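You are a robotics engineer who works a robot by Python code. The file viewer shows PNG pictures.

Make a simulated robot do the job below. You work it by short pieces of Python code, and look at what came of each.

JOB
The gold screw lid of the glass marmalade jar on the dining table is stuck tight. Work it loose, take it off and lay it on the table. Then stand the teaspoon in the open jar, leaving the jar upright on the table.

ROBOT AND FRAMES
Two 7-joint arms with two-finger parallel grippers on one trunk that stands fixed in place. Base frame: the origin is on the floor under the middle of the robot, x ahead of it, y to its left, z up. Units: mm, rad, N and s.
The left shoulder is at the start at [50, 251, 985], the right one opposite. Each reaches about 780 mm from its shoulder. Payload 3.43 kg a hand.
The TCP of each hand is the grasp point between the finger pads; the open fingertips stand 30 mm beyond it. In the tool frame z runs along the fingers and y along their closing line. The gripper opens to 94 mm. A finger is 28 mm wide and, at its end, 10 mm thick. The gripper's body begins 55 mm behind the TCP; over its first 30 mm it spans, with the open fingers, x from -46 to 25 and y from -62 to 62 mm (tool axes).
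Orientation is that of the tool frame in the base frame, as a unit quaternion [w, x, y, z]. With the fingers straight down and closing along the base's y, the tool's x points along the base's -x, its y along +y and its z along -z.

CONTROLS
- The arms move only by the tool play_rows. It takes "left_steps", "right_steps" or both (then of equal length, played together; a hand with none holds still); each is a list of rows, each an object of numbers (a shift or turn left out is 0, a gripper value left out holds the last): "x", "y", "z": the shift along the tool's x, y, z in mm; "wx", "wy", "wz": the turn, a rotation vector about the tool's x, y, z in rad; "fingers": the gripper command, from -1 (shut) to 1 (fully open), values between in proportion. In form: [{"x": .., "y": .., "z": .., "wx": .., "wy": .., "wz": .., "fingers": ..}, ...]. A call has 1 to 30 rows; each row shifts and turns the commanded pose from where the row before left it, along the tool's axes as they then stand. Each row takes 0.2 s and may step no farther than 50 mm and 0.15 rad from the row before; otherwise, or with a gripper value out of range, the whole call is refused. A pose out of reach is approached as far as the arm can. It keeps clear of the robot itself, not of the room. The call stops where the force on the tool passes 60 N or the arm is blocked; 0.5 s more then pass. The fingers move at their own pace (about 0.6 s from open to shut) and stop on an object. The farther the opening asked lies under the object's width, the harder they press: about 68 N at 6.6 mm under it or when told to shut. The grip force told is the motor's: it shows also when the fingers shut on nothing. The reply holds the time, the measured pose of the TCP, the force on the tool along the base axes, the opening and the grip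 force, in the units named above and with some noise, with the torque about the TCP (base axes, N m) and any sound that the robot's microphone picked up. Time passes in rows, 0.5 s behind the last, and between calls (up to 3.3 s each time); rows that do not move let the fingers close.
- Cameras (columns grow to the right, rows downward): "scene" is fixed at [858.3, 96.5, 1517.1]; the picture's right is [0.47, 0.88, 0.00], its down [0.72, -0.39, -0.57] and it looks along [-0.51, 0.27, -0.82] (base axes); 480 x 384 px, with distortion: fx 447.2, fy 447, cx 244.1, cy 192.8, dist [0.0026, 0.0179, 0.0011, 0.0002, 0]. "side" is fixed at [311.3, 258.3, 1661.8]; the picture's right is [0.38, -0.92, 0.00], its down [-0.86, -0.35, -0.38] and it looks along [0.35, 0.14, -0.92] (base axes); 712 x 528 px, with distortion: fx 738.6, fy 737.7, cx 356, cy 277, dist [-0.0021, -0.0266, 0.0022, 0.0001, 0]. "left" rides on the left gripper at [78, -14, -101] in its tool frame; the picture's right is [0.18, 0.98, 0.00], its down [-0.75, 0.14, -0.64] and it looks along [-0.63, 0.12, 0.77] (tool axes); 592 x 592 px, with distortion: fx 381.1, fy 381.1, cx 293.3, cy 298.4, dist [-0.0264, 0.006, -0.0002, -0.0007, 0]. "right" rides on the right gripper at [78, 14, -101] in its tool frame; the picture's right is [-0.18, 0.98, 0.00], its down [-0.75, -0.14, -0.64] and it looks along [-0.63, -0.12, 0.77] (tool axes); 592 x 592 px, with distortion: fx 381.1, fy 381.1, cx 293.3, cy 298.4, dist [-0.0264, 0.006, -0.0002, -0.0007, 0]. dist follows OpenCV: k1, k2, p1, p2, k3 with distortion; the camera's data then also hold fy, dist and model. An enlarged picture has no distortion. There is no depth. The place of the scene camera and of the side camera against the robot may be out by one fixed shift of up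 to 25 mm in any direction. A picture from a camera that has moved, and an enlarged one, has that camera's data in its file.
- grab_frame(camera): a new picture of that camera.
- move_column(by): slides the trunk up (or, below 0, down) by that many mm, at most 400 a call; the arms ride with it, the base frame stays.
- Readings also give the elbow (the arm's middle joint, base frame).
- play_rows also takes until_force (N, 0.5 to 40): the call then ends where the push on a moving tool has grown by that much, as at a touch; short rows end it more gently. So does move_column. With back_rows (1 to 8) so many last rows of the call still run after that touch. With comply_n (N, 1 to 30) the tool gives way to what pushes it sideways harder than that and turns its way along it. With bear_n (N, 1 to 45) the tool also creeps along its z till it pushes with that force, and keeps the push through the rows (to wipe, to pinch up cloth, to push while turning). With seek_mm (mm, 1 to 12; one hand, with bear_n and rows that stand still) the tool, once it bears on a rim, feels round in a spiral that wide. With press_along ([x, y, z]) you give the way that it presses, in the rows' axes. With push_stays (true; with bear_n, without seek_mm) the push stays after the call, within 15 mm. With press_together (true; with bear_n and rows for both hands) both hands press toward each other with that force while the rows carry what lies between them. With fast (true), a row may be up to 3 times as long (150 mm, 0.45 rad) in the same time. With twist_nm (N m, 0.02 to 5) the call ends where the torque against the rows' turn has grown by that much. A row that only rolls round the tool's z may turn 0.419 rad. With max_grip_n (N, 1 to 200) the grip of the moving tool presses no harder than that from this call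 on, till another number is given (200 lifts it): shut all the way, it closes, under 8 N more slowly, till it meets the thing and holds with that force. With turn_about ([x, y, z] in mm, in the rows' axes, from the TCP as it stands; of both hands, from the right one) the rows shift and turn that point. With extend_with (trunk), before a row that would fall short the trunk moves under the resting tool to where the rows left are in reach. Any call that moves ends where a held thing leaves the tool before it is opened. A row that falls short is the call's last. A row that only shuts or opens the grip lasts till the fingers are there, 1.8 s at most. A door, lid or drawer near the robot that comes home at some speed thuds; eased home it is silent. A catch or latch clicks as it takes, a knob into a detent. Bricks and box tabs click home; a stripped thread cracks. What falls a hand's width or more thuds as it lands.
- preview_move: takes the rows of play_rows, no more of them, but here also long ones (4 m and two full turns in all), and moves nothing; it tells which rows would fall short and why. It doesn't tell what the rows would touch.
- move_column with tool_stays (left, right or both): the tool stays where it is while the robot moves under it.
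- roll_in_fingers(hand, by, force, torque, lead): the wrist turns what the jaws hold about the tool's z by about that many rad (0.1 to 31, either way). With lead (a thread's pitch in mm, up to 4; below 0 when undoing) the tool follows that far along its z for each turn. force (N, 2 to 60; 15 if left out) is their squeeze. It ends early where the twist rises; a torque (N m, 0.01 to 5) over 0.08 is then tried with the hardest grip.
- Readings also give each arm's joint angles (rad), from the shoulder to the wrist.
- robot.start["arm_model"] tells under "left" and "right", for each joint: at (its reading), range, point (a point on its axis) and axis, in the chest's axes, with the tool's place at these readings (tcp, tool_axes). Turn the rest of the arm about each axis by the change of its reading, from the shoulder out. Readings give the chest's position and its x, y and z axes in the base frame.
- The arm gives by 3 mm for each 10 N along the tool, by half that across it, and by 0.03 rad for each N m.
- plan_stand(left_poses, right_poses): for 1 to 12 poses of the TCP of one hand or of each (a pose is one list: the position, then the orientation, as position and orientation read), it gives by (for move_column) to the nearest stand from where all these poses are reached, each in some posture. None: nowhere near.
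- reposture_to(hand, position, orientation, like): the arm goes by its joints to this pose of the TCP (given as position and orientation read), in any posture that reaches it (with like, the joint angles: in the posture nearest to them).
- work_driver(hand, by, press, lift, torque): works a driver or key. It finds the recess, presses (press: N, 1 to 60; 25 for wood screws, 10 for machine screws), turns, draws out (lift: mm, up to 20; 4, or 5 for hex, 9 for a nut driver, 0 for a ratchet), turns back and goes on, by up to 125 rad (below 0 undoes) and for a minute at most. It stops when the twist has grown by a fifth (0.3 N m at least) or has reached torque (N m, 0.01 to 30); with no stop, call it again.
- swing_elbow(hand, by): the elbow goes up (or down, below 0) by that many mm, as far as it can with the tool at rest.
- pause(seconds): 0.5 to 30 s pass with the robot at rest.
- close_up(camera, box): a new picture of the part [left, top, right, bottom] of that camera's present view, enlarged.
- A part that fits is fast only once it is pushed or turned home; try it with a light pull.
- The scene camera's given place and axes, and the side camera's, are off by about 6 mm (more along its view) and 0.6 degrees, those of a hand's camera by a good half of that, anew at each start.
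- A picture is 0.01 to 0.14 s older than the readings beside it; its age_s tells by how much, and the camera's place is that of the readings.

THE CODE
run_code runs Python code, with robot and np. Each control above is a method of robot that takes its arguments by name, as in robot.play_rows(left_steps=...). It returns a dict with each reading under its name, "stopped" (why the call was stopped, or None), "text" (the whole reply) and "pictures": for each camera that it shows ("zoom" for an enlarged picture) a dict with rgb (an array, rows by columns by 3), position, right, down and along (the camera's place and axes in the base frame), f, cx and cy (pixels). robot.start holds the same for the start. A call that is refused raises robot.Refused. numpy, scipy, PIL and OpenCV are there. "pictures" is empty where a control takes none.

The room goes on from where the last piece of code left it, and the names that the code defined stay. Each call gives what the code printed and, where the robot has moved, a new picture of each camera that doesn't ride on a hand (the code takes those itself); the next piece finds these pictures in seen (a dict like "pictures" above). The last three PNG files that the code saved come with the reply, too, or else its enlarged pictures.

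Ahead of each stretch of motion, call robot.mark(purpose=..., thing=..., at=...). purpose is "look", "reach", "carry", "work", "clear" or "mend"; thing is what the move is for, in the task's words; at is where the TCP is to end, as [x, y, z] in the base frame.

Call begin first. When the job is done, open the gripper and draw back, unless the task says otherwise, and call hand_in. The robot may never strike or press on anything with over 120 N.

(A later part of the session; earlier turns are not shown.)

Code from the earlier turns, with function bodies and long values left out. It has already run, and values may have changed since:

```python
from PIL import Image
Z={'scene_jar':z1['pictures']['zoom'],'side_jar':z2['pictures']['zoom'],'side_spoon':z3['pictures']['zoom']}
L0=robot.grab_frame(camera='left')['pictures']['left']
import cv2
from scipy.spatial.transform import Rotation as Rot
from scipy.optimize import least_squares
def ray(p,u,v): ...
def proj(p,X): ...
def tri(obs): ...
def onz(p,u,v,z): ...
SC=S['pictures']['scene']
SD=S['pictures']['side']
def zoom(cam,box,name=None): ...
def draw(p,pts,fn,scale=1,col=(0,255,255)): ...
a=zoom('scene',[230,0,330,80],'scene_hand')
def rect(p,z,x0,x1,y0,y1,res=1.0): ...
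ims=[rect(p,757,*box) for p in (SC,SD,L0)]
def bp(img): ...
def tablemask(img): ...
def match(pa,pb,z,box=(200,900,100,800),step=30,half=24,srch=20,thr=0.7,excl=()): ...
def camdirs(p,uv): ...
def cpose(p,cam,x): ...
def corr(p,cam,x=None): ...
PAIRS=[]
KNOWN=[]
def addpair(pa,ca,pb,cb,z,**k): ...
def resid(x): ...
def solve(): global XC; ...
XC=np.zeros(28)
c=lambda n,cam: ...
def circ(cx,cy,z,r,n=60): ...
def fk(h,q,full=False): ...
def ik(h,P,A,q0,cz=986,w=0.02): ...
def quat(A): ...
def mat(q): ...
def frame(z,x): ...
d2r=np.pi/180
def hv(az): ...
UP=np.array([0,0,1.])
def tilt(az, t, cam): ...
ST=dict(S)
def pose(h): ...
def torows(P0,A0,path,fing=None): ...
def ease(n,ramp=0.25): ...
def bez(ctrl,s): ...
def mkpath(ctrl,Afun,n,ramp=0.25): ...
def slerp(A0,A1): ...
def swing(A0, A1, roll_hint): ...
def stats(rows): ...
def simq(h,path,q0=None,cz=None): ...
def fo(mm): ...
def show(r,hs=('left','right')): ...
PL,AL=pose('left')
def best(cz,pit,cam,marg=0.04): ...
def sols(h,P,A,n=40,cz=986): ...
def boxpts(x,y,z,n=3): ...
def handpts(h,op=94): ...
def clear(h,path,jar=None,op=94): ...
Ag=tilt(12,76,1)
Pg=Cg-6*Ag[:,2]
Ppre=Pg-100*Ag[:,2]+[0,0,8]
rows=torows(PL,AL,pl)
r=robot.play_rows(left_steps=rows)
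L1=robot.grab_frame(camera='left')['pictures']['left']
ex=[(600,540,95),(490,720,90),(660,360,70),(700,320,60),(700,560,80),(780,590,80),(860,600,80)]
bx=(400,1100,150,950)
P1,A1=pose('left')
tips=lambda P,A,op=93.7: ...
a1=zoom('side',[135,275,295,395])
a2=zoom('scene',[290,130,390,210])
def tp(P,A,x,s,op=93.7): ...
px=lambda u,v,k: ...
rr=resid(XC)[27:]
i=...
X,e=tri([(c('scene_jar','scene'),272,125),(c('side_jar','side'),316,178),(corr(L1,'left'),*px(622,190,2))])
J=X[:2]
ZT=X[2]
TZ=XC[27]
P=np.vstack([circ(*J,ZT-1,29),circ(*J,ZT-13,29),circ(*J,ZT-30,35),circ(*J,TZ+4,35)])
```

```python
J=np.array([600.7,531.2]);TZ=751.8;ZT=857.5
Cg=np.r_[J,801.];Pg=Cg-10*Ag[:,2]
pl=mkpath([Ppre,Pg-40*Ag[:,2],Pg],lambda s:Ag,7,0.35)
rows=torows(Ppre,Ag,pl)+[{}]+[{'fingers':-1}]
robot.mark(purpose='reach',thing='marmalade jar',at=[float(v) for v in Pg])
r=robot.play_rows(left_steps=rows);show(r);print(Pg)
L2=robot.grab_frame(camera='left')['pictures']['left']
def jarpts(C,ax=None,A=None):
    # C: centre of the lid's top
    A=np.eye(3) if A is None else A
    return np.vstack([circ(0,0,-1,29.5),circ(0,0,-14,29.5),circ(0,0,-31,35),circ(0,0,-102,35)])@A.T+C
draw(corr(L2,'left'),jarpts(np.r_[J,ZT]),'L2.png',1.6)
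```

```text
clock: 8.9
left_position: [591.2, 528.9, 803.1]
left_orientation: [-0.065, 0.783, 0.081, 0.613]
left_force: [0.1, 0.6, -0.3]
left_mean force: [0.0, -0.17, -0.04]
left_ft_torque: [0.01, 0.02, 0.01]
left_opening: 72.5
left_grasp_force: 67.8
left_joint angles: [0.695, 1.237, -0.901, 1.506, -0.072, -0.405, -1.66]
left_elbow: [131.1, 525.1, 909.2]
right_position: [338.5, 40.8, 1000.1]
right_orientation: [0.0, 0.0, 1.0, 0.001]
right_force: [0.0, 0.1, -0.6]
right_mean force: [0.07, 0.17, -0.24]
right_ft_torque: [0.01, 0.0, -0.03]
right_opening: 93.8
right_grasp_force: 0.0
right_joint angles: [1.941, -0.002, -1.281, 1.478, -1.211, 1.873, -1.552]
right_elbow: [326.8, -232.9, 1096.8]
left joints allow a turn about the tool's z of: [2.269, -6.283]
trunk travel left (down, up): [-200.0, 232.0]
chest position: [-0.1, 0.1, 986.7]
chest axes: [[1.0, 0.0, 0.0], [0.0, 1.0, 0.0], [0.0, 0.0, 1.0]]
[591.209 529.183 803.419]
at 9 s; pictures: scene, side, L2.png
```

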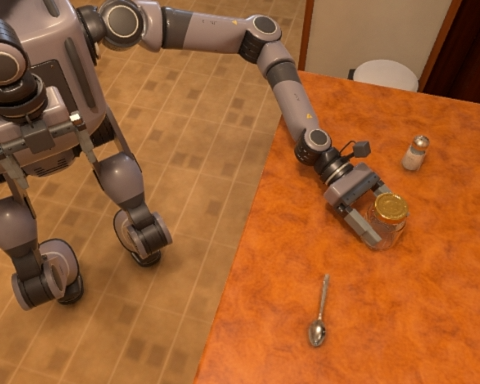

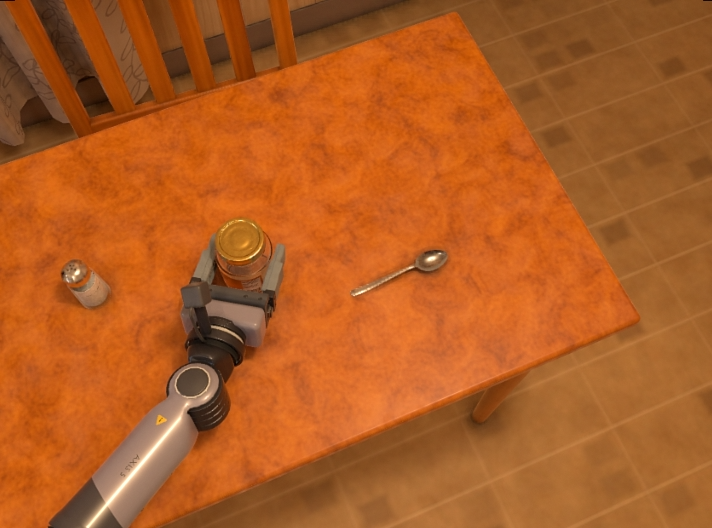

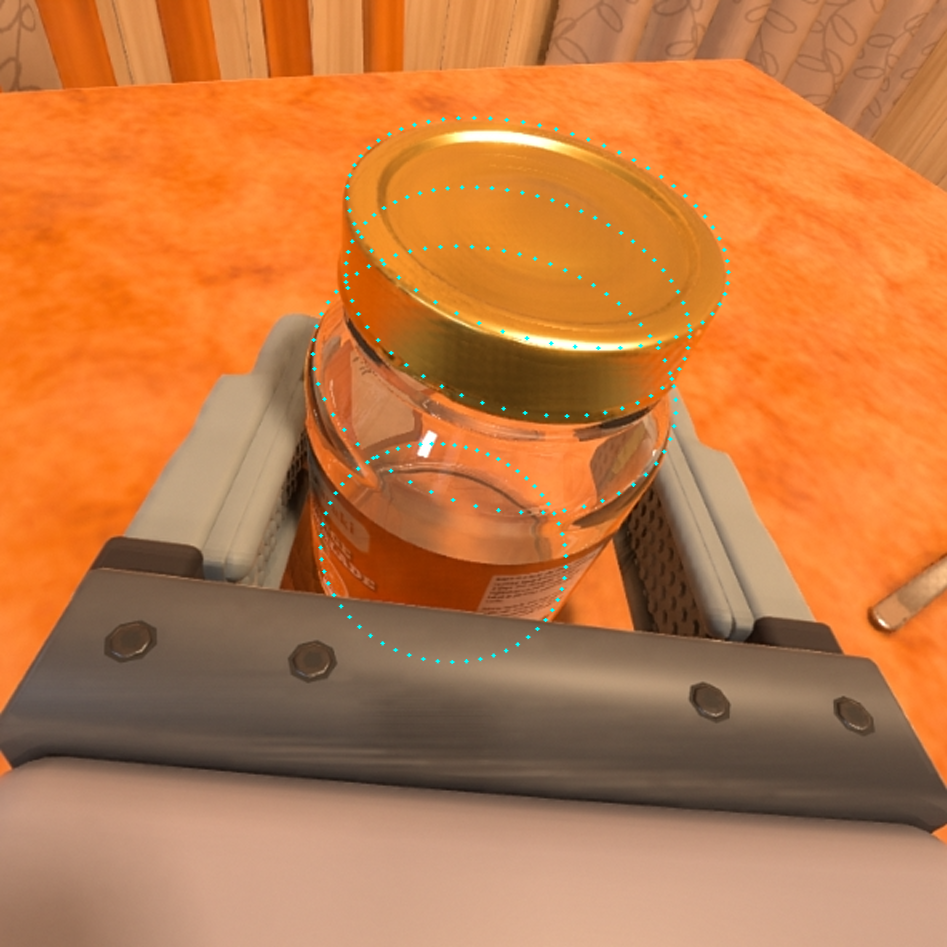

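```python
PL2,AL2=pose('left');PR,AR=pose('right')
LIDinL=AL2.T@(np.r_[J,ZT]-PL2);AXinL=AL2.T@UP
JB=np.array([455.,70.]);Ab=tilt(-48,76,1);Pb=np.r_[JB,845.]-10*Ab[:,2]
n=22
ss=ease(n,0.25)
ctrl=[Pg,Pg+[0,0,75],Pg+[-30,-120,45],Pb+[50,150,0],Pb]
pl=[(bez(ctrl,s),slerp(Ag,Ab)(np.clip((s-.08)/.92,0,1))) for s in ss]
Rz=lambda t:Rot.from_rotvec([0,0,t]).as_matrix()
Adown=frame([0,0,-1],[-1,0,0])
wind=4.55
Prh=np.r_[JB,990.]
pr=[(PR+(Prh-PR)*s,Adown@Rz(wind*s)) for s in ss]
rl=torows(Pg,Ag,pl);rr_=torows(PR,Adown,pr,[None]*8+[fo(78)]*(n-8))
print(stats(rl),stats(rr_),clear('left',pl))
print(np.array([p[0] for p in pl])[::2].round(0))
print(simq('left',pl)[::4].round(2));print(simq('right',pr+[(np.r_[JB,916.],pr[-1][1])])[[0,5,10,15,21,22]].round(2))
print(robot.preview_move(left_steps=rl+[{}]*4,right_steps=rr_+[{'z':74},{'wz':-1.9},{'wz':-1.9},{'wz':-1.7}])['text'])
```

```text
(22, np.float64(40.3), np.float64(0.069)) (22, np.float64(7.3), np.float64(0.275)) table 22 jar 1000000000 salt 112
[[591. 529. 805.]
 [591. 527. 817.]
 [588. 516. 834.]
 [579. 485. 847.]
 [566. 439. 852.]
 [548. 380. 853.]
 [526. 313. 851.]
 [502. 239. 849.]
 [477. 162. 848.]
 [459. 107. 847.]
 [450.  81. 847.]]
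[[ 0.7   1.24 -0.9   1.51 -0.06 -0.4  -1.66  0.  ]
 [ 0.78  1.31 -0.96  1.58  0.09 -0.37 -1.77  0.  ]
 [ 0.86  1.39 -1.06  1.76  0.23 -0.23 -1.91  0.  ]
 [ 0.87  1.36 -1.11  2.01  0.23 -0.25 -1.97  0.  ]
 [ 0.94  1.14 -1.22  2.21  0.25 -0.4  -2.1   0.  ]
 [ 1.    0.95 -1.29  2.23  0.26 -0.49 -2.17  0.  ]]
[[ 1.94  0.   -1.29  1.49 -1.21  1.87 -1.53  0.  ]
 [ 2.   -0.01 -1.4   1.39 -1.16  1.8  -0.76  0.  ]
 [ 2.1  -0.06 -1.59  1.22 -1.06  1.71  0.44  0.  ]
 [ 2.17 -0.15 -1.79  1.   -0.91  1.65  1.63  0.  ]
 [ 2.19 -0.24 -1.93  0.83 -0.8   1.64  2.4   0.  ]
 [ 2.1  -0.2  -1.99  1.02 -0.85  1.46  2.47  0.  ]]
every row is in reach
at 9 s; pictures: scene, side
```

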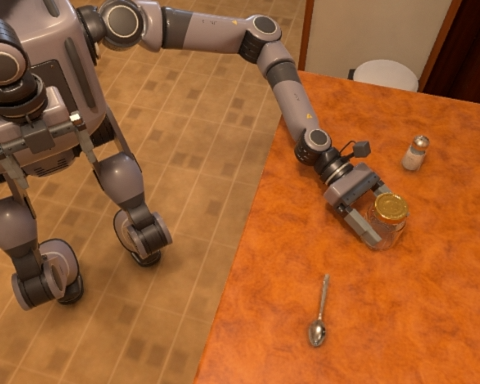

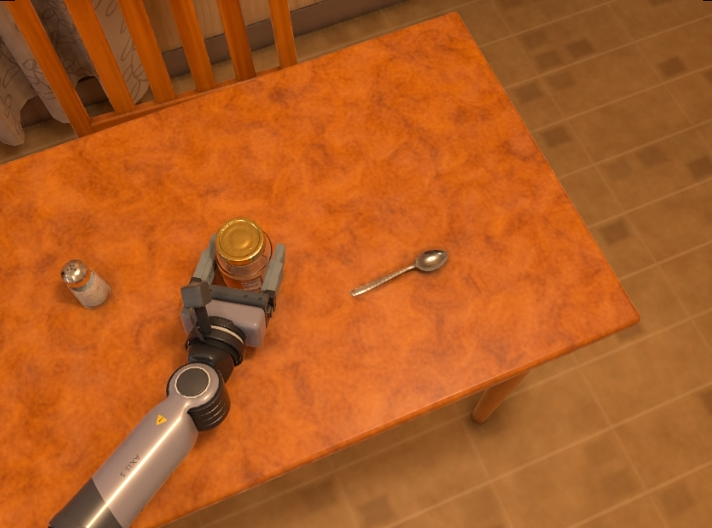

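```python
JB=np.array([450.,58.]);Pb=np.r_[JB,845.]-10*Ab[:,2];wind=4.8
ctrl=[Pg,Pg+[0,0,75],Pg+[-30,-120,45],Pb+[50,150,0],Pb]
pl=[(bez(ctrl,s),slerp(Ag,Ab)(np.clip((s-.08)/.92,0,1))) for s in ss]
Prh=np.r_[JB,988.]
pr=[(PR+(Prh-PR)*s,Adown@Rz(wind*s)) for s in ss]
rl=torows(Pg,Ag,pl);rr_=torows(PR,Adown,pr,[None]*8+[fo(78)]*(n-8))
for w in rr_: w['wx']=w['wy']=0.0
robot.mark(purpose='carry',thing='marmalade jar',at=[float(v) for v in Pb])
r=robot.play_rows(left_steps=rl,right_steps=rr_);show(r)
L3=robot.grab_frame(camera='left')['pictures']['left'];R3=robot.grab_frame(camera='right')['pictures']['right']
P3,A3=pose('left');C3=P3+A3@LIDinL;ax3=A3@AXinL;print(C3,ax3)
Pr3,Ar3=pose('right')
draw(corr(L3,'left'),jarpts(C3),'L3.png',1.4);draw(corr(R3,'right'),np.vstack([jarpts(C3),tips(Pr3,Ar3,ST['right_opening'])]),'R3.png',2)
```

```text
Traceback (most recent call last):
  File "code19", line 9, in <module>
    r=robot.play_rows(left_steps=rl,right_steps=rr_);show(r)
Refused: row 4 steps farther than a row can; nothing moved
at 9 s; pictures: scene, side
```

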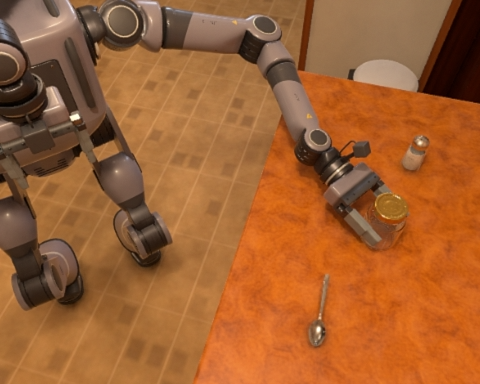

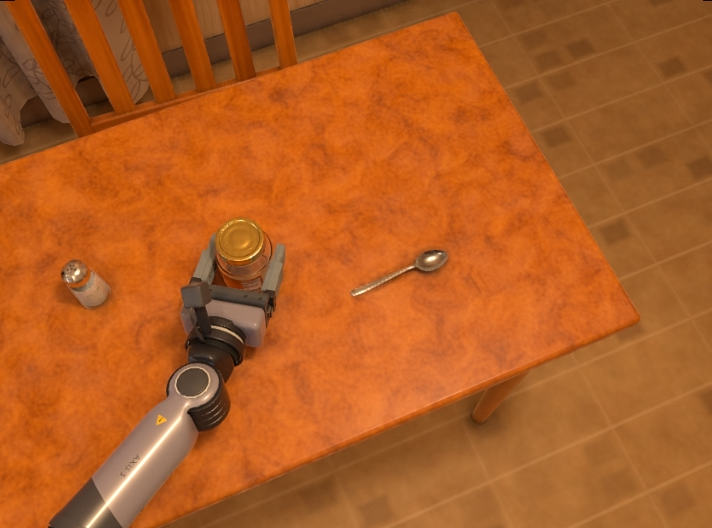

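```python
n=30;ss=ease(n,0.25)
pl=[(bez(ctrl,s),slerp(Ag,Ab)(np.clip((s-.08)/.92,0,1))) for s in ss]
wz=np.cumsum([0.08]+[0.149]*28+[0.08])
pr=[(PR+(Prh-PR)*s,Adown@Rz(w)) for s,w in zip(ss,wz)]
rl=torows(Pg,Ag,pl);rr_=torows(PR,Adown,pr,[None]*12+[fo(78)]*(n-12))
robot.mark(purpose='carry',thing='marmalade jar',at=[float(v) for v in Pb])
r=robot.play_rows(left_steps=rl,right_steps=rr_);show(r)
L3=robot.grab_frame(camera='left')['pictures']['left'];R3=robot.grab_frame(camera='right')['pictures']['right']
P3,A3=pose('left');C3=P3+A3@LIDinL;ax3=A3@AXinL;print(C3,ax3)
Pr3,Ar3=pose('right')
draw(corr(L3,'left'),jarpts(C3),'L3.png',1.4);draw(corr(R3,'right'),np.vstack([jarpts(C3),tips(Pr3,Ar3,ST['right_opening'])]),'R3.png',2)
```

```text
clock: 15.4
left_position: [443.3, 63.4, 848.6]
left_orientation: [0.249, 0.721, -0.319, 0.562]
left_force: [0.1, 0.0, -2.3]
left_ft_torque: [0.01, 0.06, -0.01]
left_opening: 72.2
left_grasp_force: 67.8
left_joint angles: [1.002, 0.897, -1.299, 2.248, 0.239, -0.552, -2.152]
left_elbow: [220.3, 470.9, 880.4]
right_position: [450.9, 59.2, 989.6]
right_orientation: [-0.001, 0.827, -0.562, 0.0]
right_force: [-0.2, 0.5, 0.6]
right_ft_torque: [0.01, -0.01, 0.0]
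right_opening: 78.0
right_grasp_force: 0.0
right_joint angles: [2.279, -0.223, -2.07, 0.915, -0.639, 1.569, 2.143]
right_elbow: [273.9, -167.0, 1166.2]
left joints allow a turn about the tool's z of: [2.269, -4.189]
right joints allow a turn about the tool's z of: [0.175, -5.236]
trunk travel left (down, up): [-200.0, 232.0]
chest position: [-0.1, 0.2, 986.4]
chest axes: [[1.0, 0.0, 0.0], [0.0, 1.0, -0.0001], [0.0, 0.0001, 1.0]]
[450.358  56.298 902.957] [ 0.005 -0.001  1.   ]
at 16 s; pictures: scene, side, L3.png, R3.png
```

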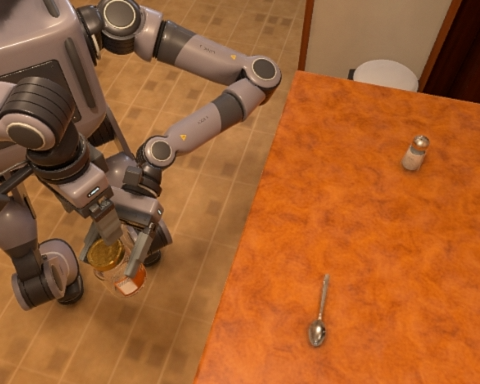

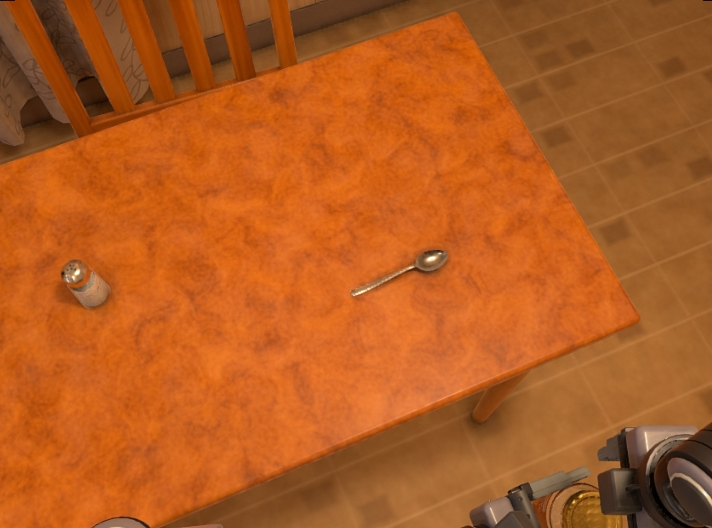

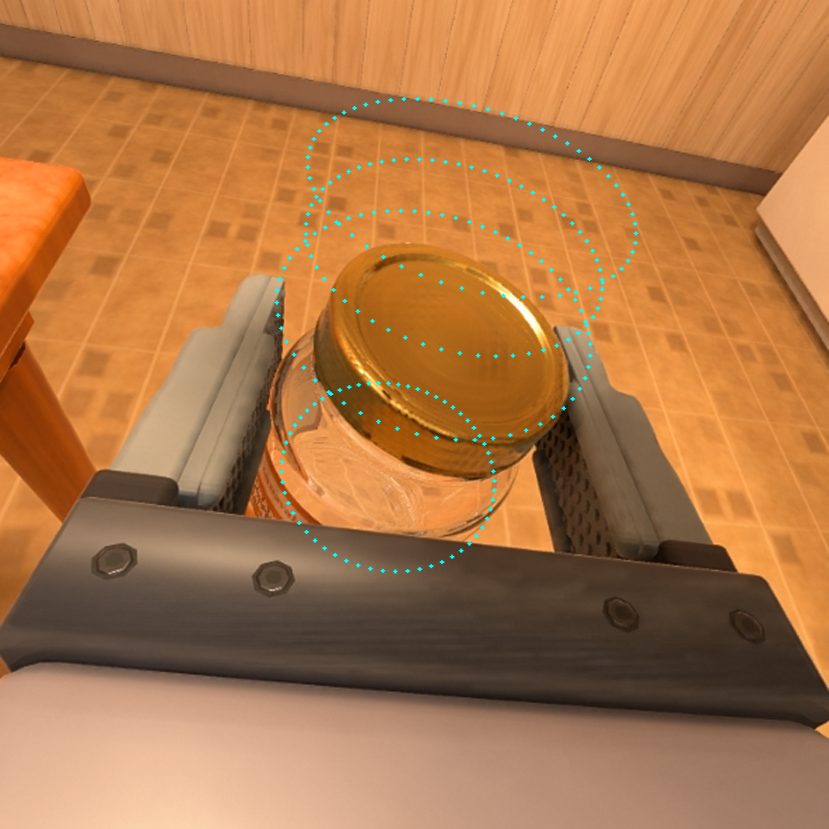

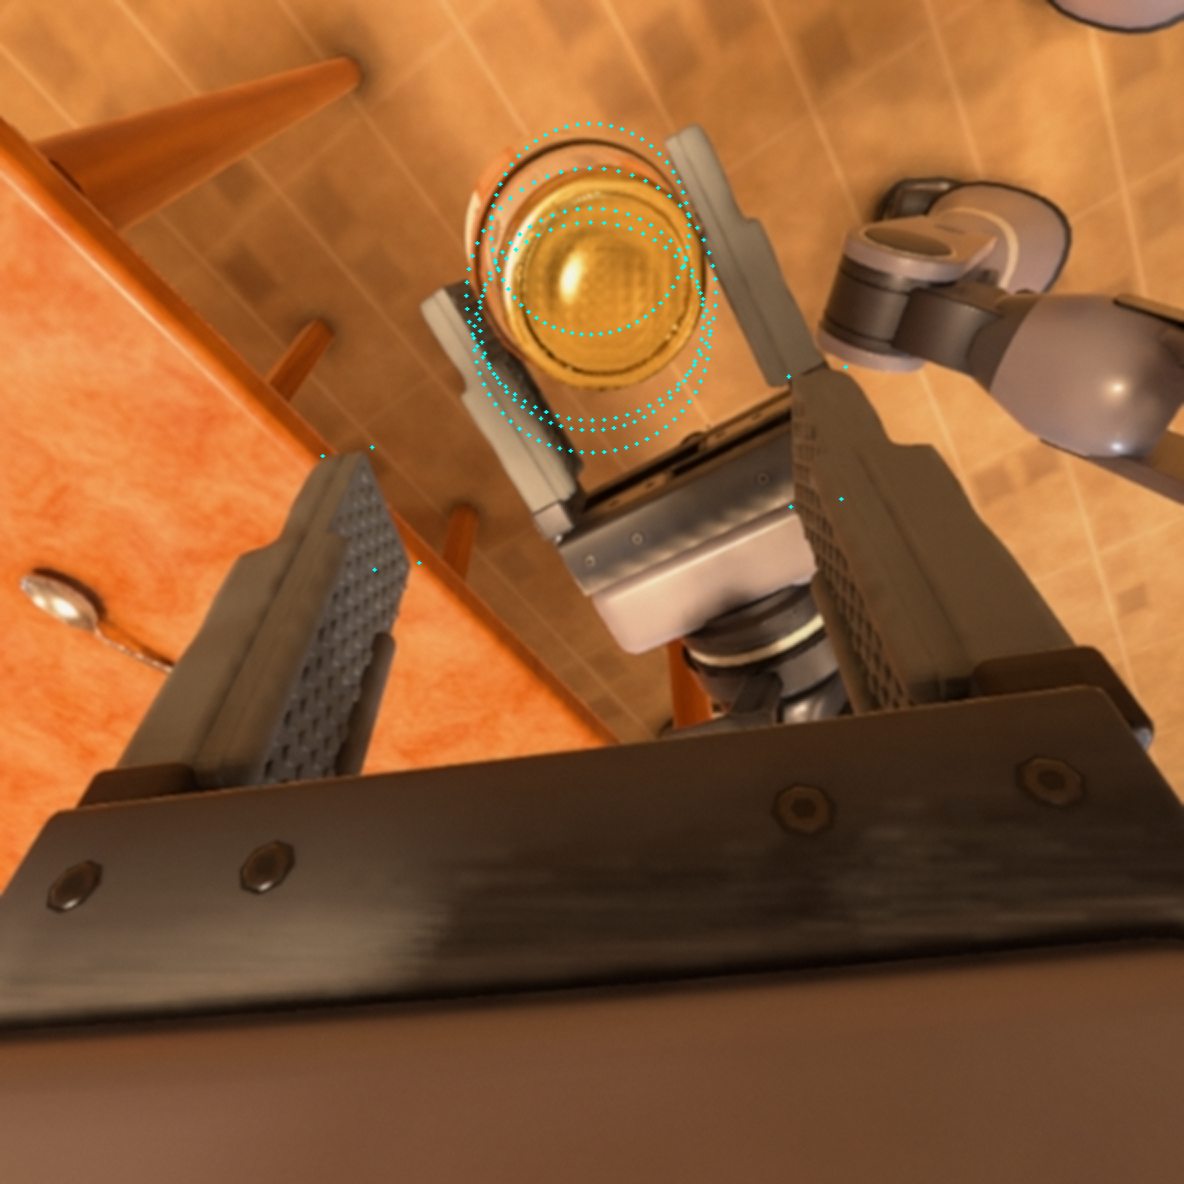

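```python
print(r['pictures'].keys(),seen.keys())
def crop(p,b,k): return cv2.resize(p['rgb'][b[1]:b[3],b[0]:b[2]],None,fx=k,fy=k,interpolation=cv2.INTER_CUBIC)
ims=[crop(p,[60,190,180,310],5) for p in (r['pictures']['scene'],seen['scene'])]
Image.fromarray(np.hstack(ims)).save('c1.png')
if 'left' in r['pictures']: Image.fromarray(np.hstack([r['pictures']['left']['rgb'],L3['rgb']])).save('c2.png')
Image.fromarray(crop(L3,[130,140,480,440],3)).save('c3.png')
L4=robot.grab_frame(camera='left');print(L4['text']);L4=L4['pictures']['left']
Image.fromarray(np.hstack([crop(L3,[130,140,480,440],2),crop(L4,[130,140,480,440],2)])).save('c3.png')
```

```text
dict_keys([]) dict_keys(['scene', 'side'])
Traceback (most recent call last):
  File "code21", line 3, in <module>
    ims=[crop(p,[60,190,180,310],5) for p in (r['pictures']['scene'],seen['scene'])]
                                              ~~~~~~~~~~~~~^^^^^^^^^
KeyError: 'scene'
at 16 s; pictures: none, as the robot has not moved
```

```python
g=robot.grab_frame(camera='left');print(g['text']);L4=g['pictures']['left']
Image.fromarray(np.hstack([crop(L3,[130,140,480,440],2),crop(L4,[130,140,480,440],2)])).save('c3.png')
Image.fromarray(crop(seen['scene'],[60,190,180,310],7)).save('c1.png')
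```

```text
taken
at 18 s; pictures: c3.png, c1.png
```

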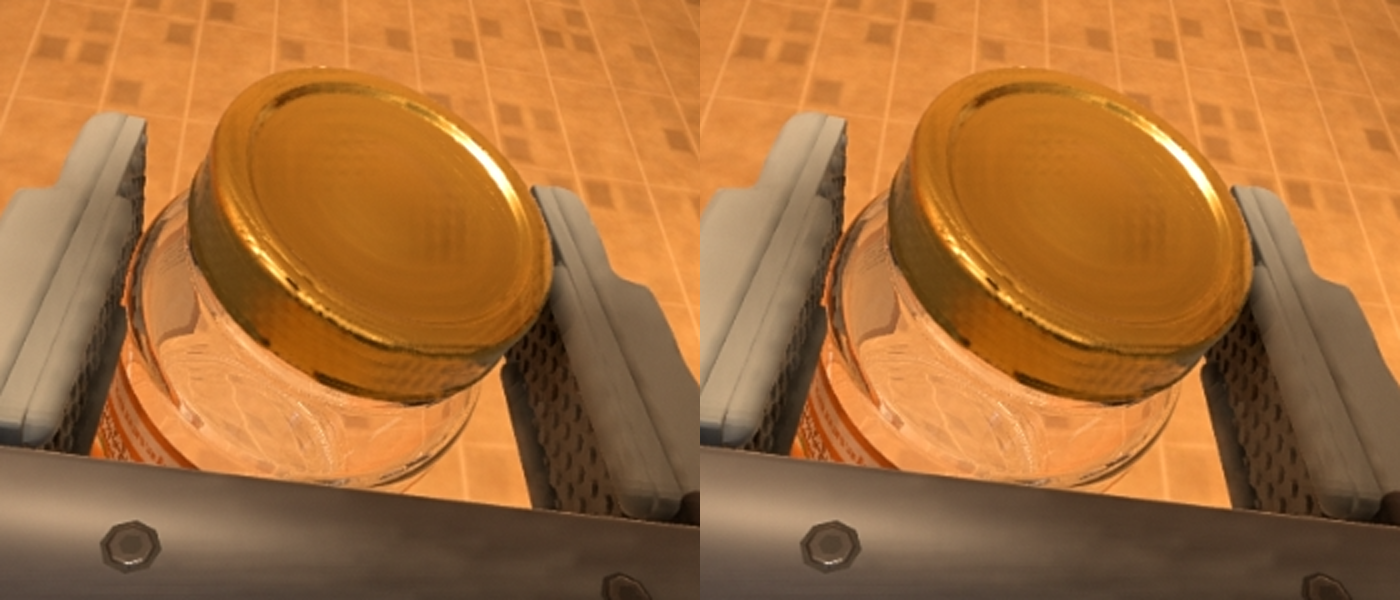

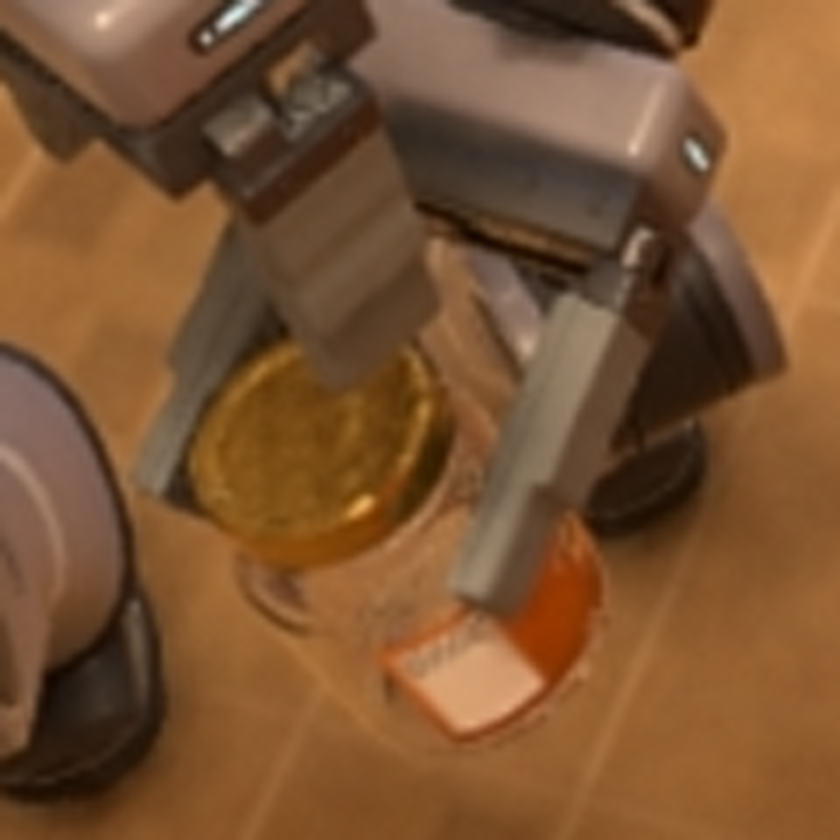

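```python
zr=zoom('right',[200,40,400,240],'R3jar');zl=zoom('left',[160,150,440,430],'L3jar');zs=zoom('scene',[75,225,165,300],'S3jar')
Image.fromarray(cv2.resize(zr['rgb'],None,fx=1.8,fy=1.8,interpolation=cv2.INTER_CUBIC)).save('d1.png')
Image.fromarray(cv2.resize(zl['rgb'],None,fx=1.8,fy=1.8,interpolation=cv2.INTER_CUBIC)).save('d2.png')
Image.fromarray(cv2.resize(zs['rgb'],None,fx=2.2,fy=2.2,interpolation=cv2.INTER_CUBIC)).save('d3.png')
```

```text
at 20 s; pictures: d1.png, d2.png, d3.png
```

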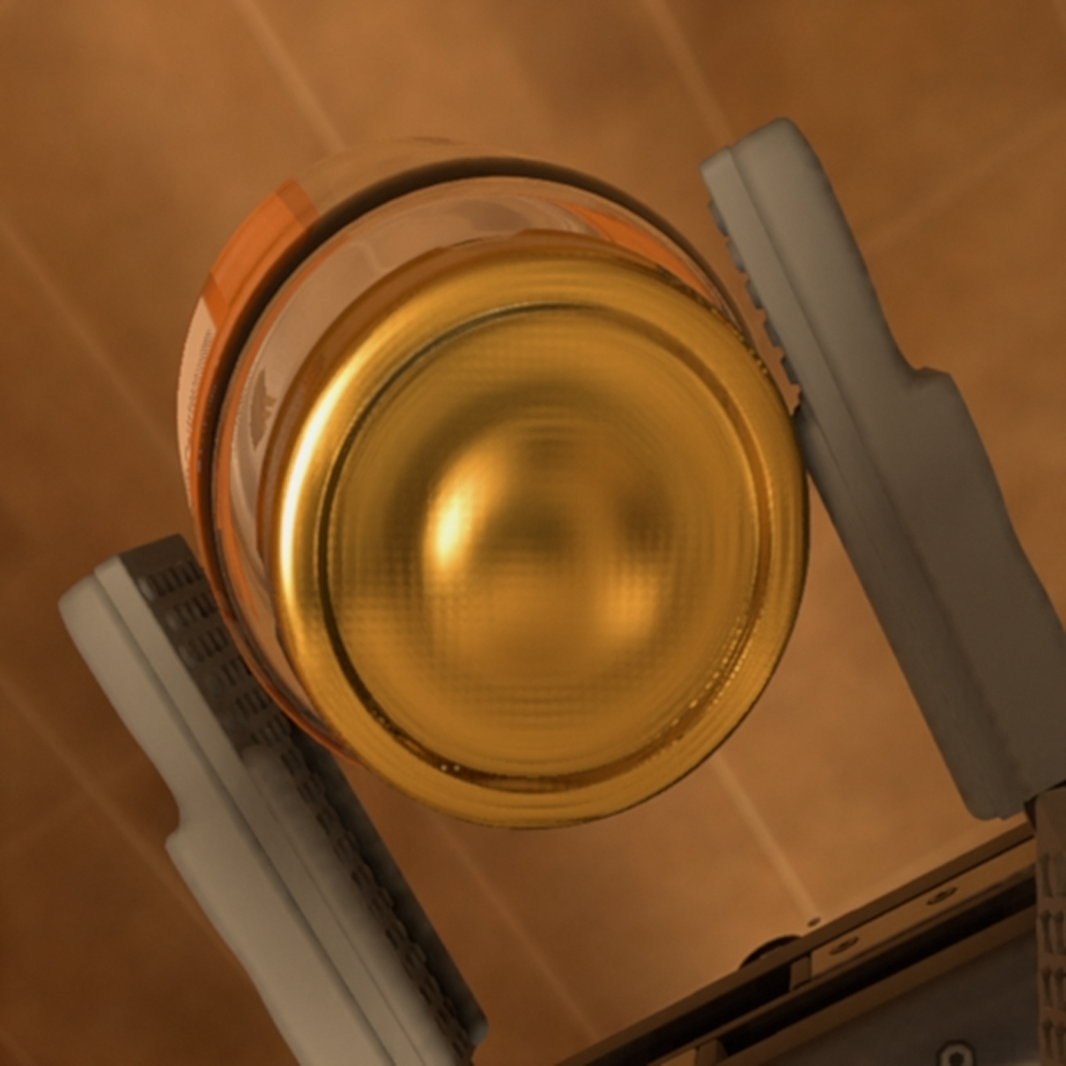

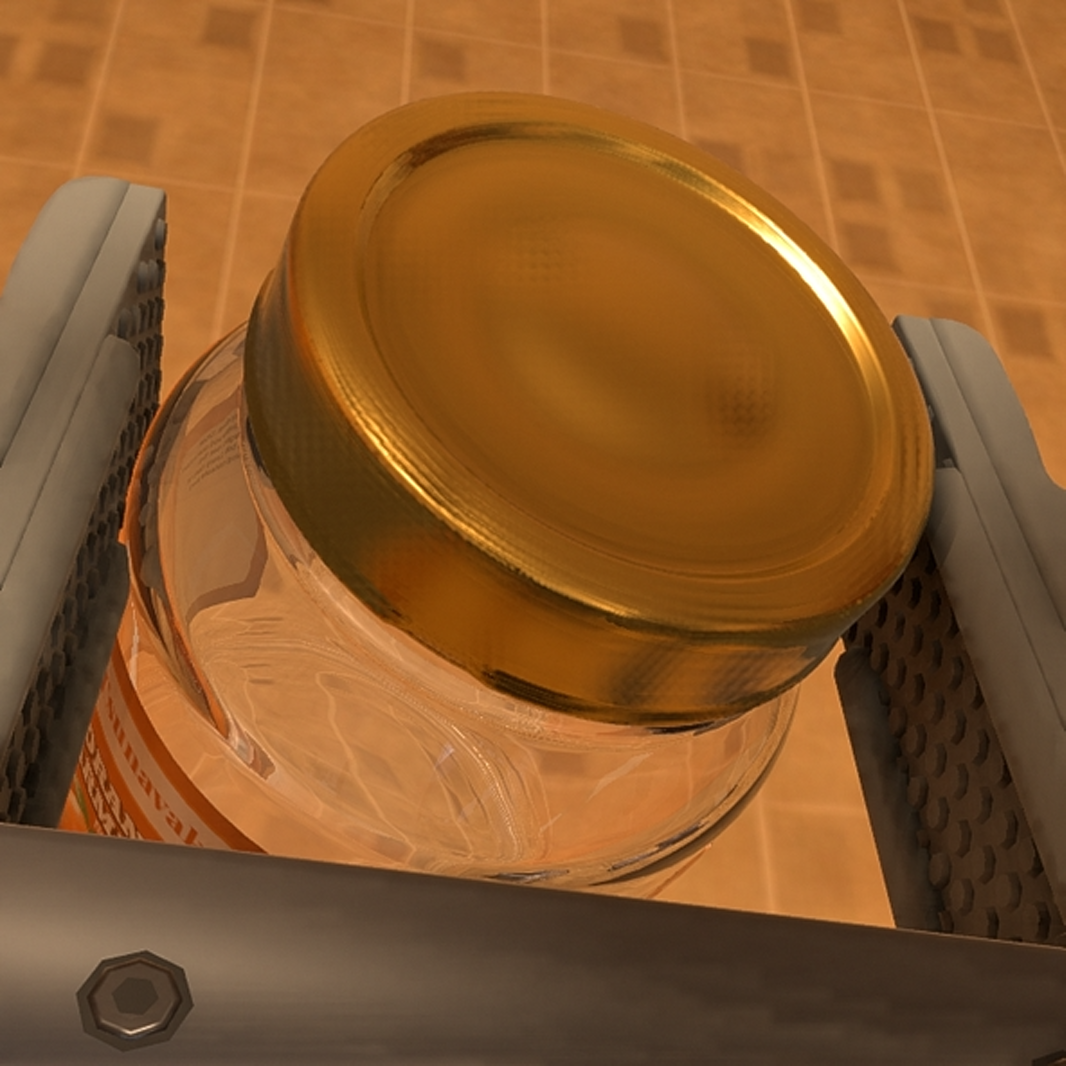

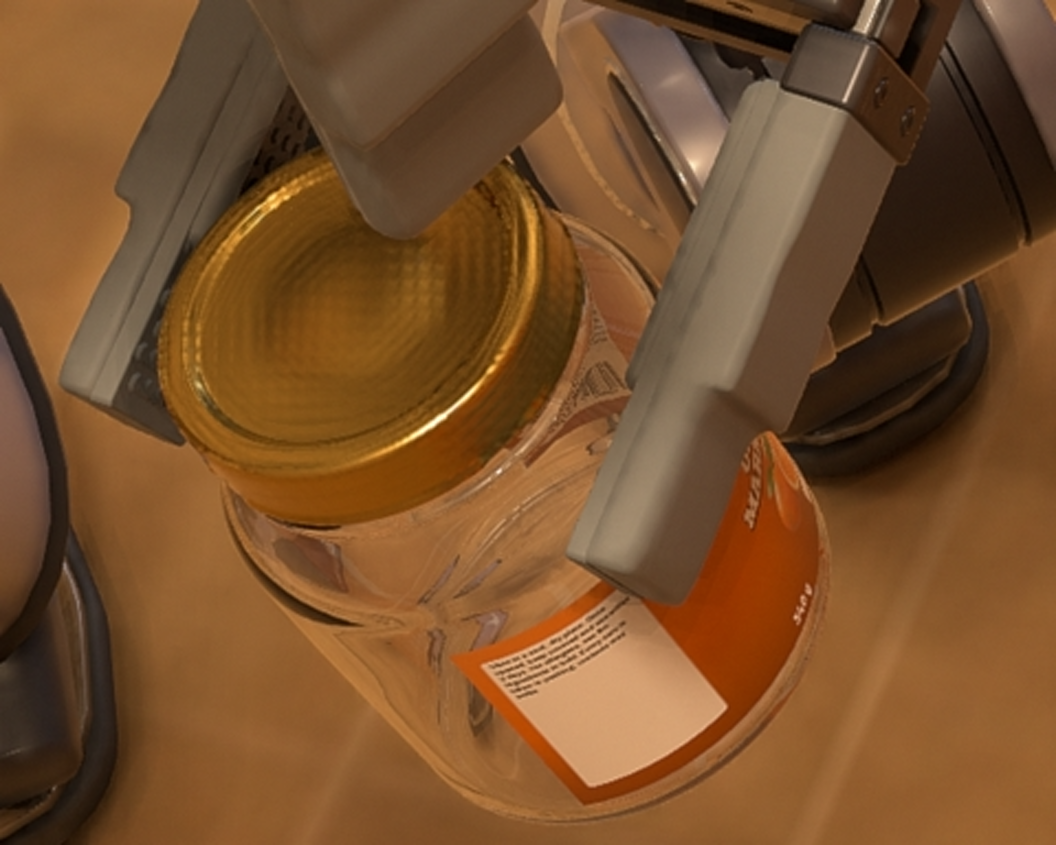

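```python
KNOWN+= [(R3,'right',px(360,452,2),tp(Pr3,Ar3,14,-1,78),.6),(R3,'right',px(408,560,2),tp(Pr3,Ar3,-14,-1,78),.6),(R3,'right',px(793,379,2),tp(Pr3,Ar3,14,1,78),.6),
 (Z['R3jar'],'right',px(699,163,1.8),tp(P3,A3,14,1,72.2),1),(Z['R3jar'],'right',px(117,557,1.8),tp(P3,A3,14,-1,72.2),1),(Z['R3jar'],'right',px(181,534,1.8),tp(P3,A3,-14,-1,72.2),1),
 (Z['S3jar'],'scene',px(567,551,2.2),tp(P3,A3,14,-1,72.2),1),(Z['S3jar'],'scene',px(183,443,2.2),tp(P3,A3,-14,1,72.2),1)]
solve();print(resid(XC)[-16:].round(1))
def fitring(views,C0,ax0,r0=24,fixr=False):
    rays=[ray(p,*px(u,v,k)) for p,k,pts in views for u,v in pts]
    O=np.array([a for a,b in rays]);D=np.array([b for a,b in rays])
    def f(x):
        n=np.array([x[3],x[4],1.]);n/=np.linalg.norm(n);t=((x[:3]-O)@n)/(D@n)
        return np.r_[np.linalg.norm(O+D*t[:,None]-x[:3],axis=1)-x[5],(x[5]-r0)*(100 if fixr else .01)]
    s=least_squares(f,np.r_[C0,ax0[0]/ax0[2],ax0[1]/ax0[2],r0]);n=np.array([s.x[3],s.x[4],1.])
    return s.x[:3],n/np.linalg.norm(n),s.x[5],np.sqrt(np.mean(s.fun**2))
vr=(c('R3jar','right'),1.8,[(545,303),(440,330),(360,415),(325,520),(335,620),(390,725),(470,772),(545,783),(640,757),(720,685),(765,580),(765,480),(725,385),(640,320)])
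vl=(c('L3jar','left'),1.8,[(500,130),(420,152),(372,200),(360,270),(390,370),(470,470),(570,540),(700,580),(800,565),(865,510),(885,420),(850,320),(780,235),(680,170),(590,137)])
vs=(c('S3jar','scene'),2.2,[(190,350),(215,270),(280,205),(525,230),(520,300),(470,380),(380,435),(290,445),(215,410)])
Cl,axl,rg_,e=fitring([vr,vl,vs],C3-[0,0,30],UP);print(Cl,axl,rg_,e,np.arccos(axl[2])/d2r)
print('in left tool',A3.T@(Cl-P3),A3.T@axl,'was',LIDinL,AXinL)
Aj=frame(axl,[1,0,0]);PJ=jarpts(Cl+.5*axl,A=Aj)
draw(c('R3jar','right'),PJ,'e1.png',1.5);draw(c('L3jar','left'),PJ,'e2.png',1.5);draw(c('S3jar','scene'),PJ,'e3.png',2)
```

```text
table z 751.7 +- 0.3 rms 0.8951774690266514
[[ -2.265   3.047 -10.221   0.003   0.011   0.01 ]
 [ -5.111   1.596  -0.081  -0.      0.      0.001]
 [ -1.91   -3.098  -2.124  -0.004  -0.      0.001]
 [  0.662  -0.013  -0.265  -0.001   0.002   0.   ]] [-6.452 -6.646 -0.115]
[-0.  -0.8  0.1  1.7 -0.5 -0.8  0.6  0.4  0.1 -0.   0.2 -0.1 -1.2 -0.2 -1.1 -0.3]
[445.773  52.784 865.181] [-0.135 -0.113  0.984] 24.754169372071644 0.6667052109316904 10.159875426654764
in left tool [18.4    5.315  5.19 ] [ 0.953  0.177 -0.247] was [55.155 -0.423 -3.556] [ 0.971 -0.002 -0.24 ]
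at 20 s; pictures: e1.png, e2.png, e3.png
```

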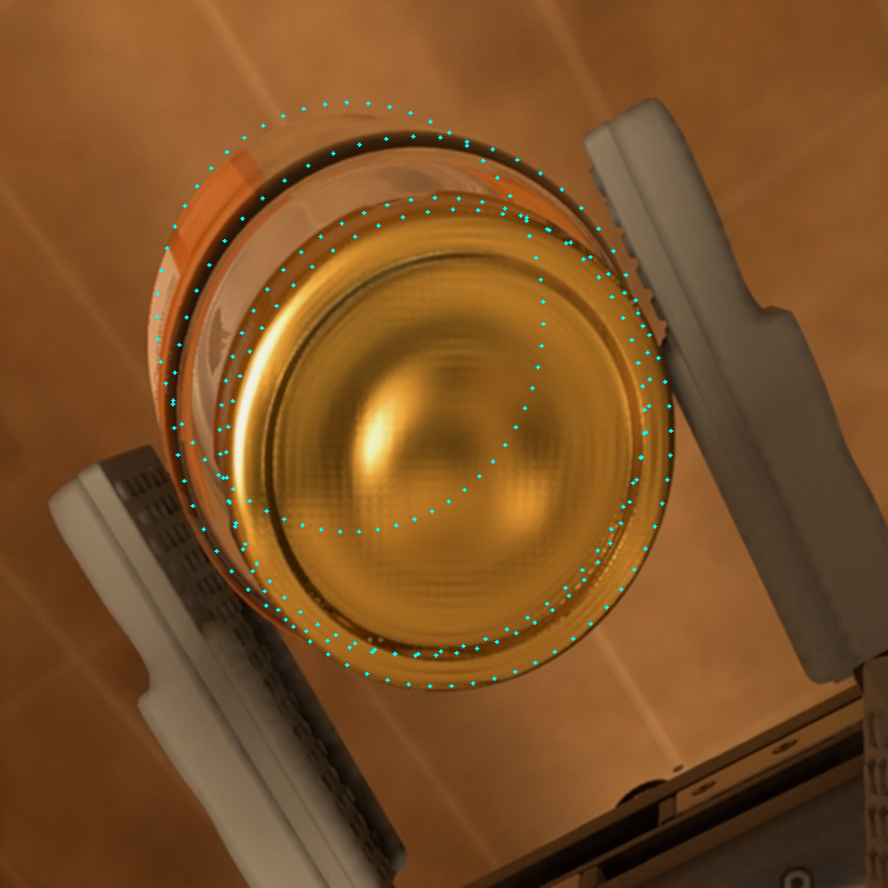

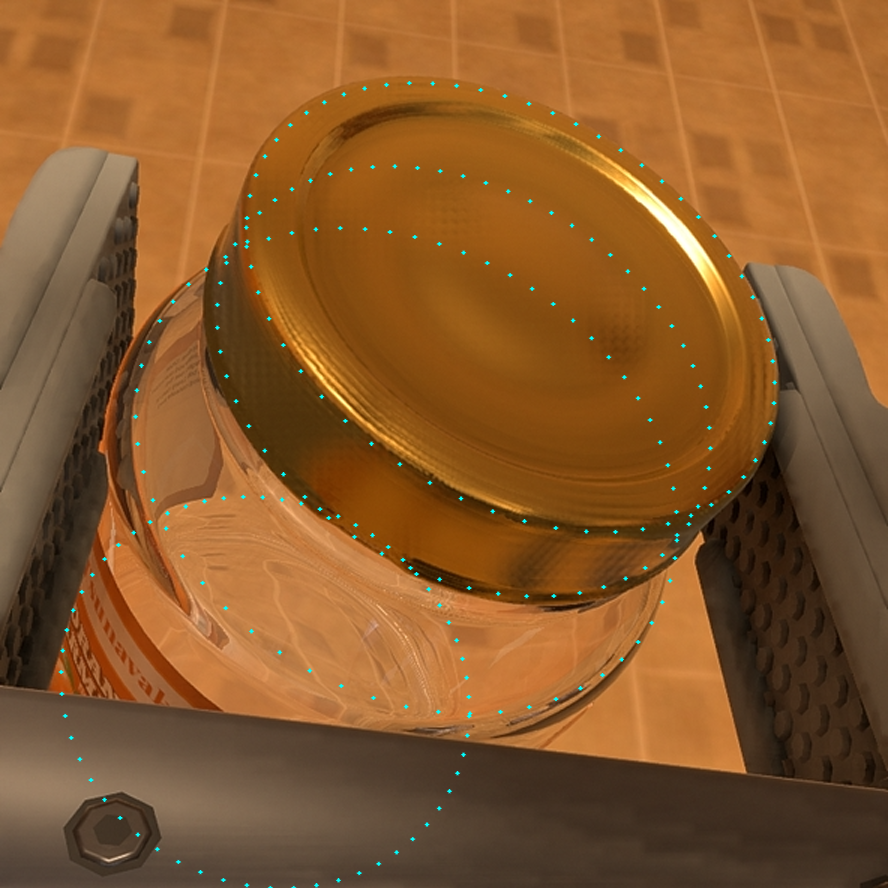

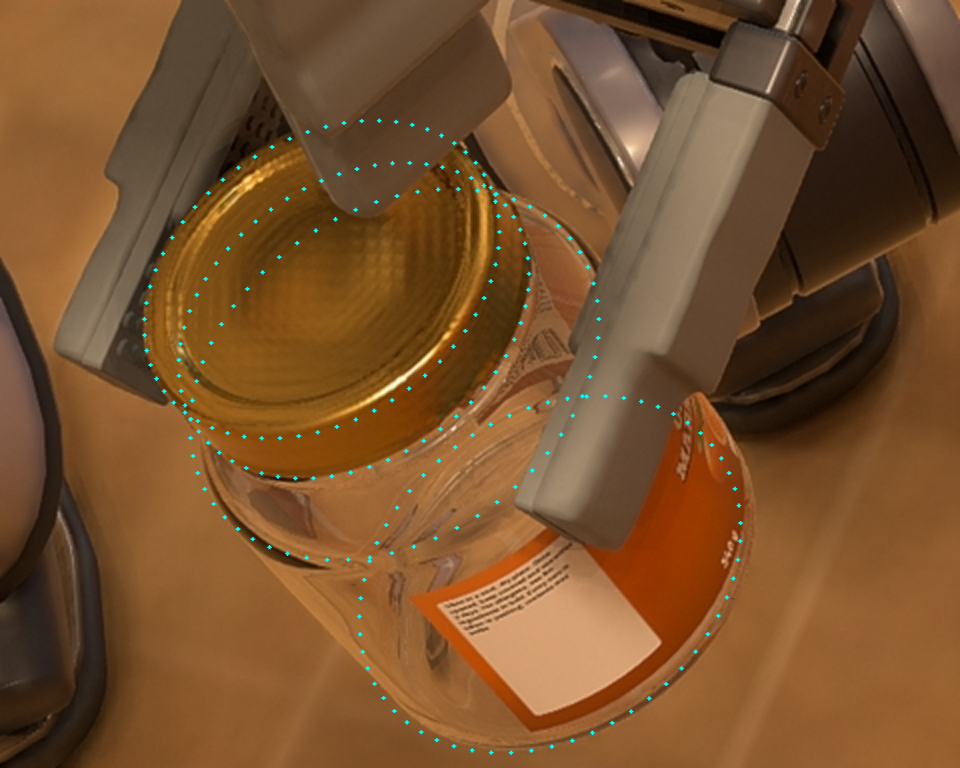

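```python
Ct=Cl+0.6*axl
Ar_g=frame(-axl,hv(36));Pr_g=Ct+15*axl;Pr_p=Pr_g+42*axl
Ar_c=Adown@Rz(wz[-1])
pr=mkpath([Prh,Pr_p+25*axl,Pr_p],swing(Ar_c,Ar_g,-1.8),16,0.2)
rr_=torows(Prh,Ar_c,pr,[fo(73)]*16);print(stats(rr_))
def hboxes(h,op):
    s=-1 if h=='left' else 1;B=[]
    for k in(-1,1):
        B+=[((-14,14),sorted((k*op/2,k*(op/2+10.5))),(0,30)),((-14,14),sorted((k*(op/2-1),k*(op/2+15))),(-45,0)),((-16,16),sorted((k*op/2,k*(op/2+16))),(-70,-45))]
    B+=[((-25,25),(-52,52),(-115,-55)),((-46,-25),(-20,20),(-115,-55)),((58,102),(14*s-20,14*s+20),(-133,-90)),((-45,45),(-45,45),(-150,-115))]
    return B
def bdist(P1,A1,B1,P2,A2,B2):
    best=(1e9,)
    for i,b in enumerate(B1):
        W=(boxpts(*b,n=9)@A1.T+P1-P2)@A2
        for j,b2 in enumerate(B2):
            lo=np.array([t[0] for t in b2]);hi=np.array([t[1] for t in b2])
            d=np.linalg.norm(np.maximum(np.maximum(lo-W,W-hi),0),axis=1).min()
            if d<best[0]: best=(round(d,1),i,j)
    return best
BL=hboxes('left',72.2)
print([bdist(P,A,hboxes('right',78),P3,A3,BL) for P,A in pr[::3]])
print([bdist(Pr_g+k*axl,Ar_g,hboxes('right',73),P3,A3,BL) for k in (42,30,20,10,0)])
print(simq('right',pr+[(Pr_g,Ar_g)])[[5,15,16]].round(2))
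print(robot.preview_move(right_steps=rr_+[{'z':14}]*3)['text'])
```

```text
(16, np.float64(6.7), np.float64(0.143))
[(np.float64(51.6), 3, 8), (np.float64(57.7), 0, 8), (np.float64(36.8), 1, 8), (np.float64(21.9), 1, 8), (np.float64(12.6), 0, 6), (np.float64(7.2), 0, 6)]
[(np.float64(9.3), 0, 6), (np.float64(8.4), 0, 6), (np.float64(8.4), 0, 6), (np.float64(4.5), 1, 6), (np.float64(4.3), 1, 6)]
[[ 2.25 -0.09 -1.98  1.17 -0.79  1.42  1.65  0.  ]
 [ 2.12  0.03 -1.86  1.41 -1.07  1.28  0.64  0.  ]
 [ 2.06  0.01 -1.91  1.42 -1.13  1.2   0.67  0.  ]]
every row is in reach
at 22 s; pictures: scene, side
```

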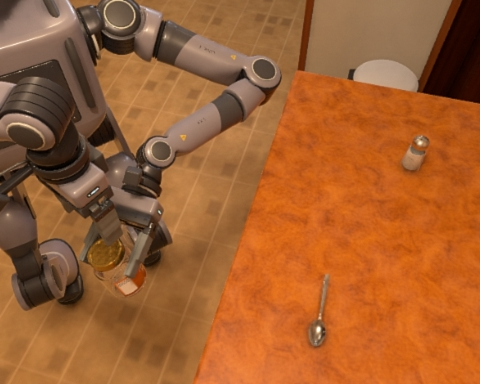

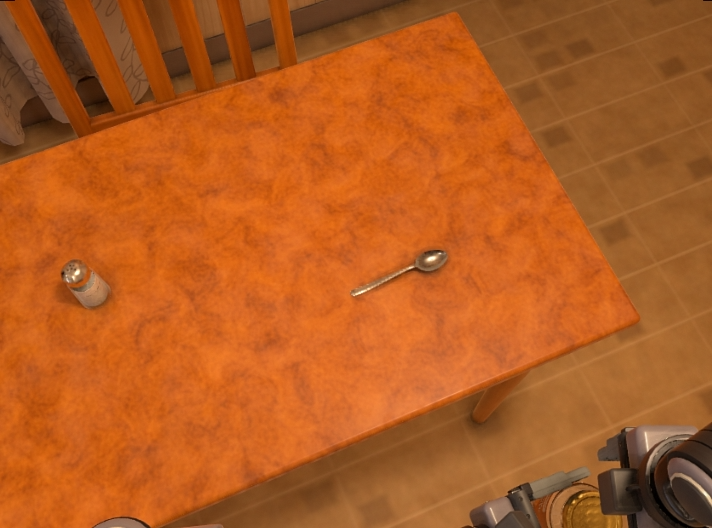

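```python
rr_=torows(Prh,Ar_c,pr,[fo(71)]*16)
robot.mark(purpose='mend',thing='gold screw lid',at=[float(v) for v in Pr_g])
r=robot.play_rows(right_steps=rr_);show(r);print(Pr_p,np.round(quat(Ar_g),3))
L5=robot.grab_frame(camera='left')['pictures']['left'];R5=robot.grab_frame(camera='right')['pictures']['right']
Pr5,Ar5=pose('right')
Q=np.vstack([PJ,tips(Pr5,Ar5,71),tips(Pr_g,Ar_g,71)])
draw(corr(L5,'left'),Q,'L5.png',1.7);draw(corr(R5,'right'),Q,'R5.png',1.9)
```

```text
clock: 25.8
left_position: [443.5, 63.4, 848.3]
left_orientation: [0.248, 0.722, -0.319, 0.562]
left_force: [0.7, 1.9, -2.4]
left_ft_torque: [-0.02, 0.03, -0.01]
left_opening: 72.2
left_grasp_force: 67.9
left_joint angles: [1.0, 0.897, -1.297, 2.246, 0.237, -0.552, -2.152]
left_elbow: [220.3, 470.9, 880.4]
right_position: [438.0, 47.7, 922.8]
right_orientation: [-0.033, 0.947, 0.309, 0.082]
right_force: [0.3, 0.1, 0.5]
right_ft_torque: [0.01, 0.0, -0.02]
right_opening: 71.0
right_grasp_force: 0.0
right_joint angles: [2.112, 0.033, -1.838, 1.405, -1.093, 1.3, 0.649]
right_elbow: [305.3, -240.5, 1131.0]
right joints allow a turn about the tool's z of: [2.793, -3.665]
trunk travel left (down, up): [-200.0, 232.0]
chest position: [-0.1, 0.2, 986.4]
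chest axes: [[1.0, 0.0, 0.0], [0.0, 1.0, -0.0001], [0.0, 0.0001, 1.0]]
[437.984  46.259 921.878] [-0.033  0.947  0.307  0.082]
at 26 s; pictures: scene, side, L5.png, R5.png
```

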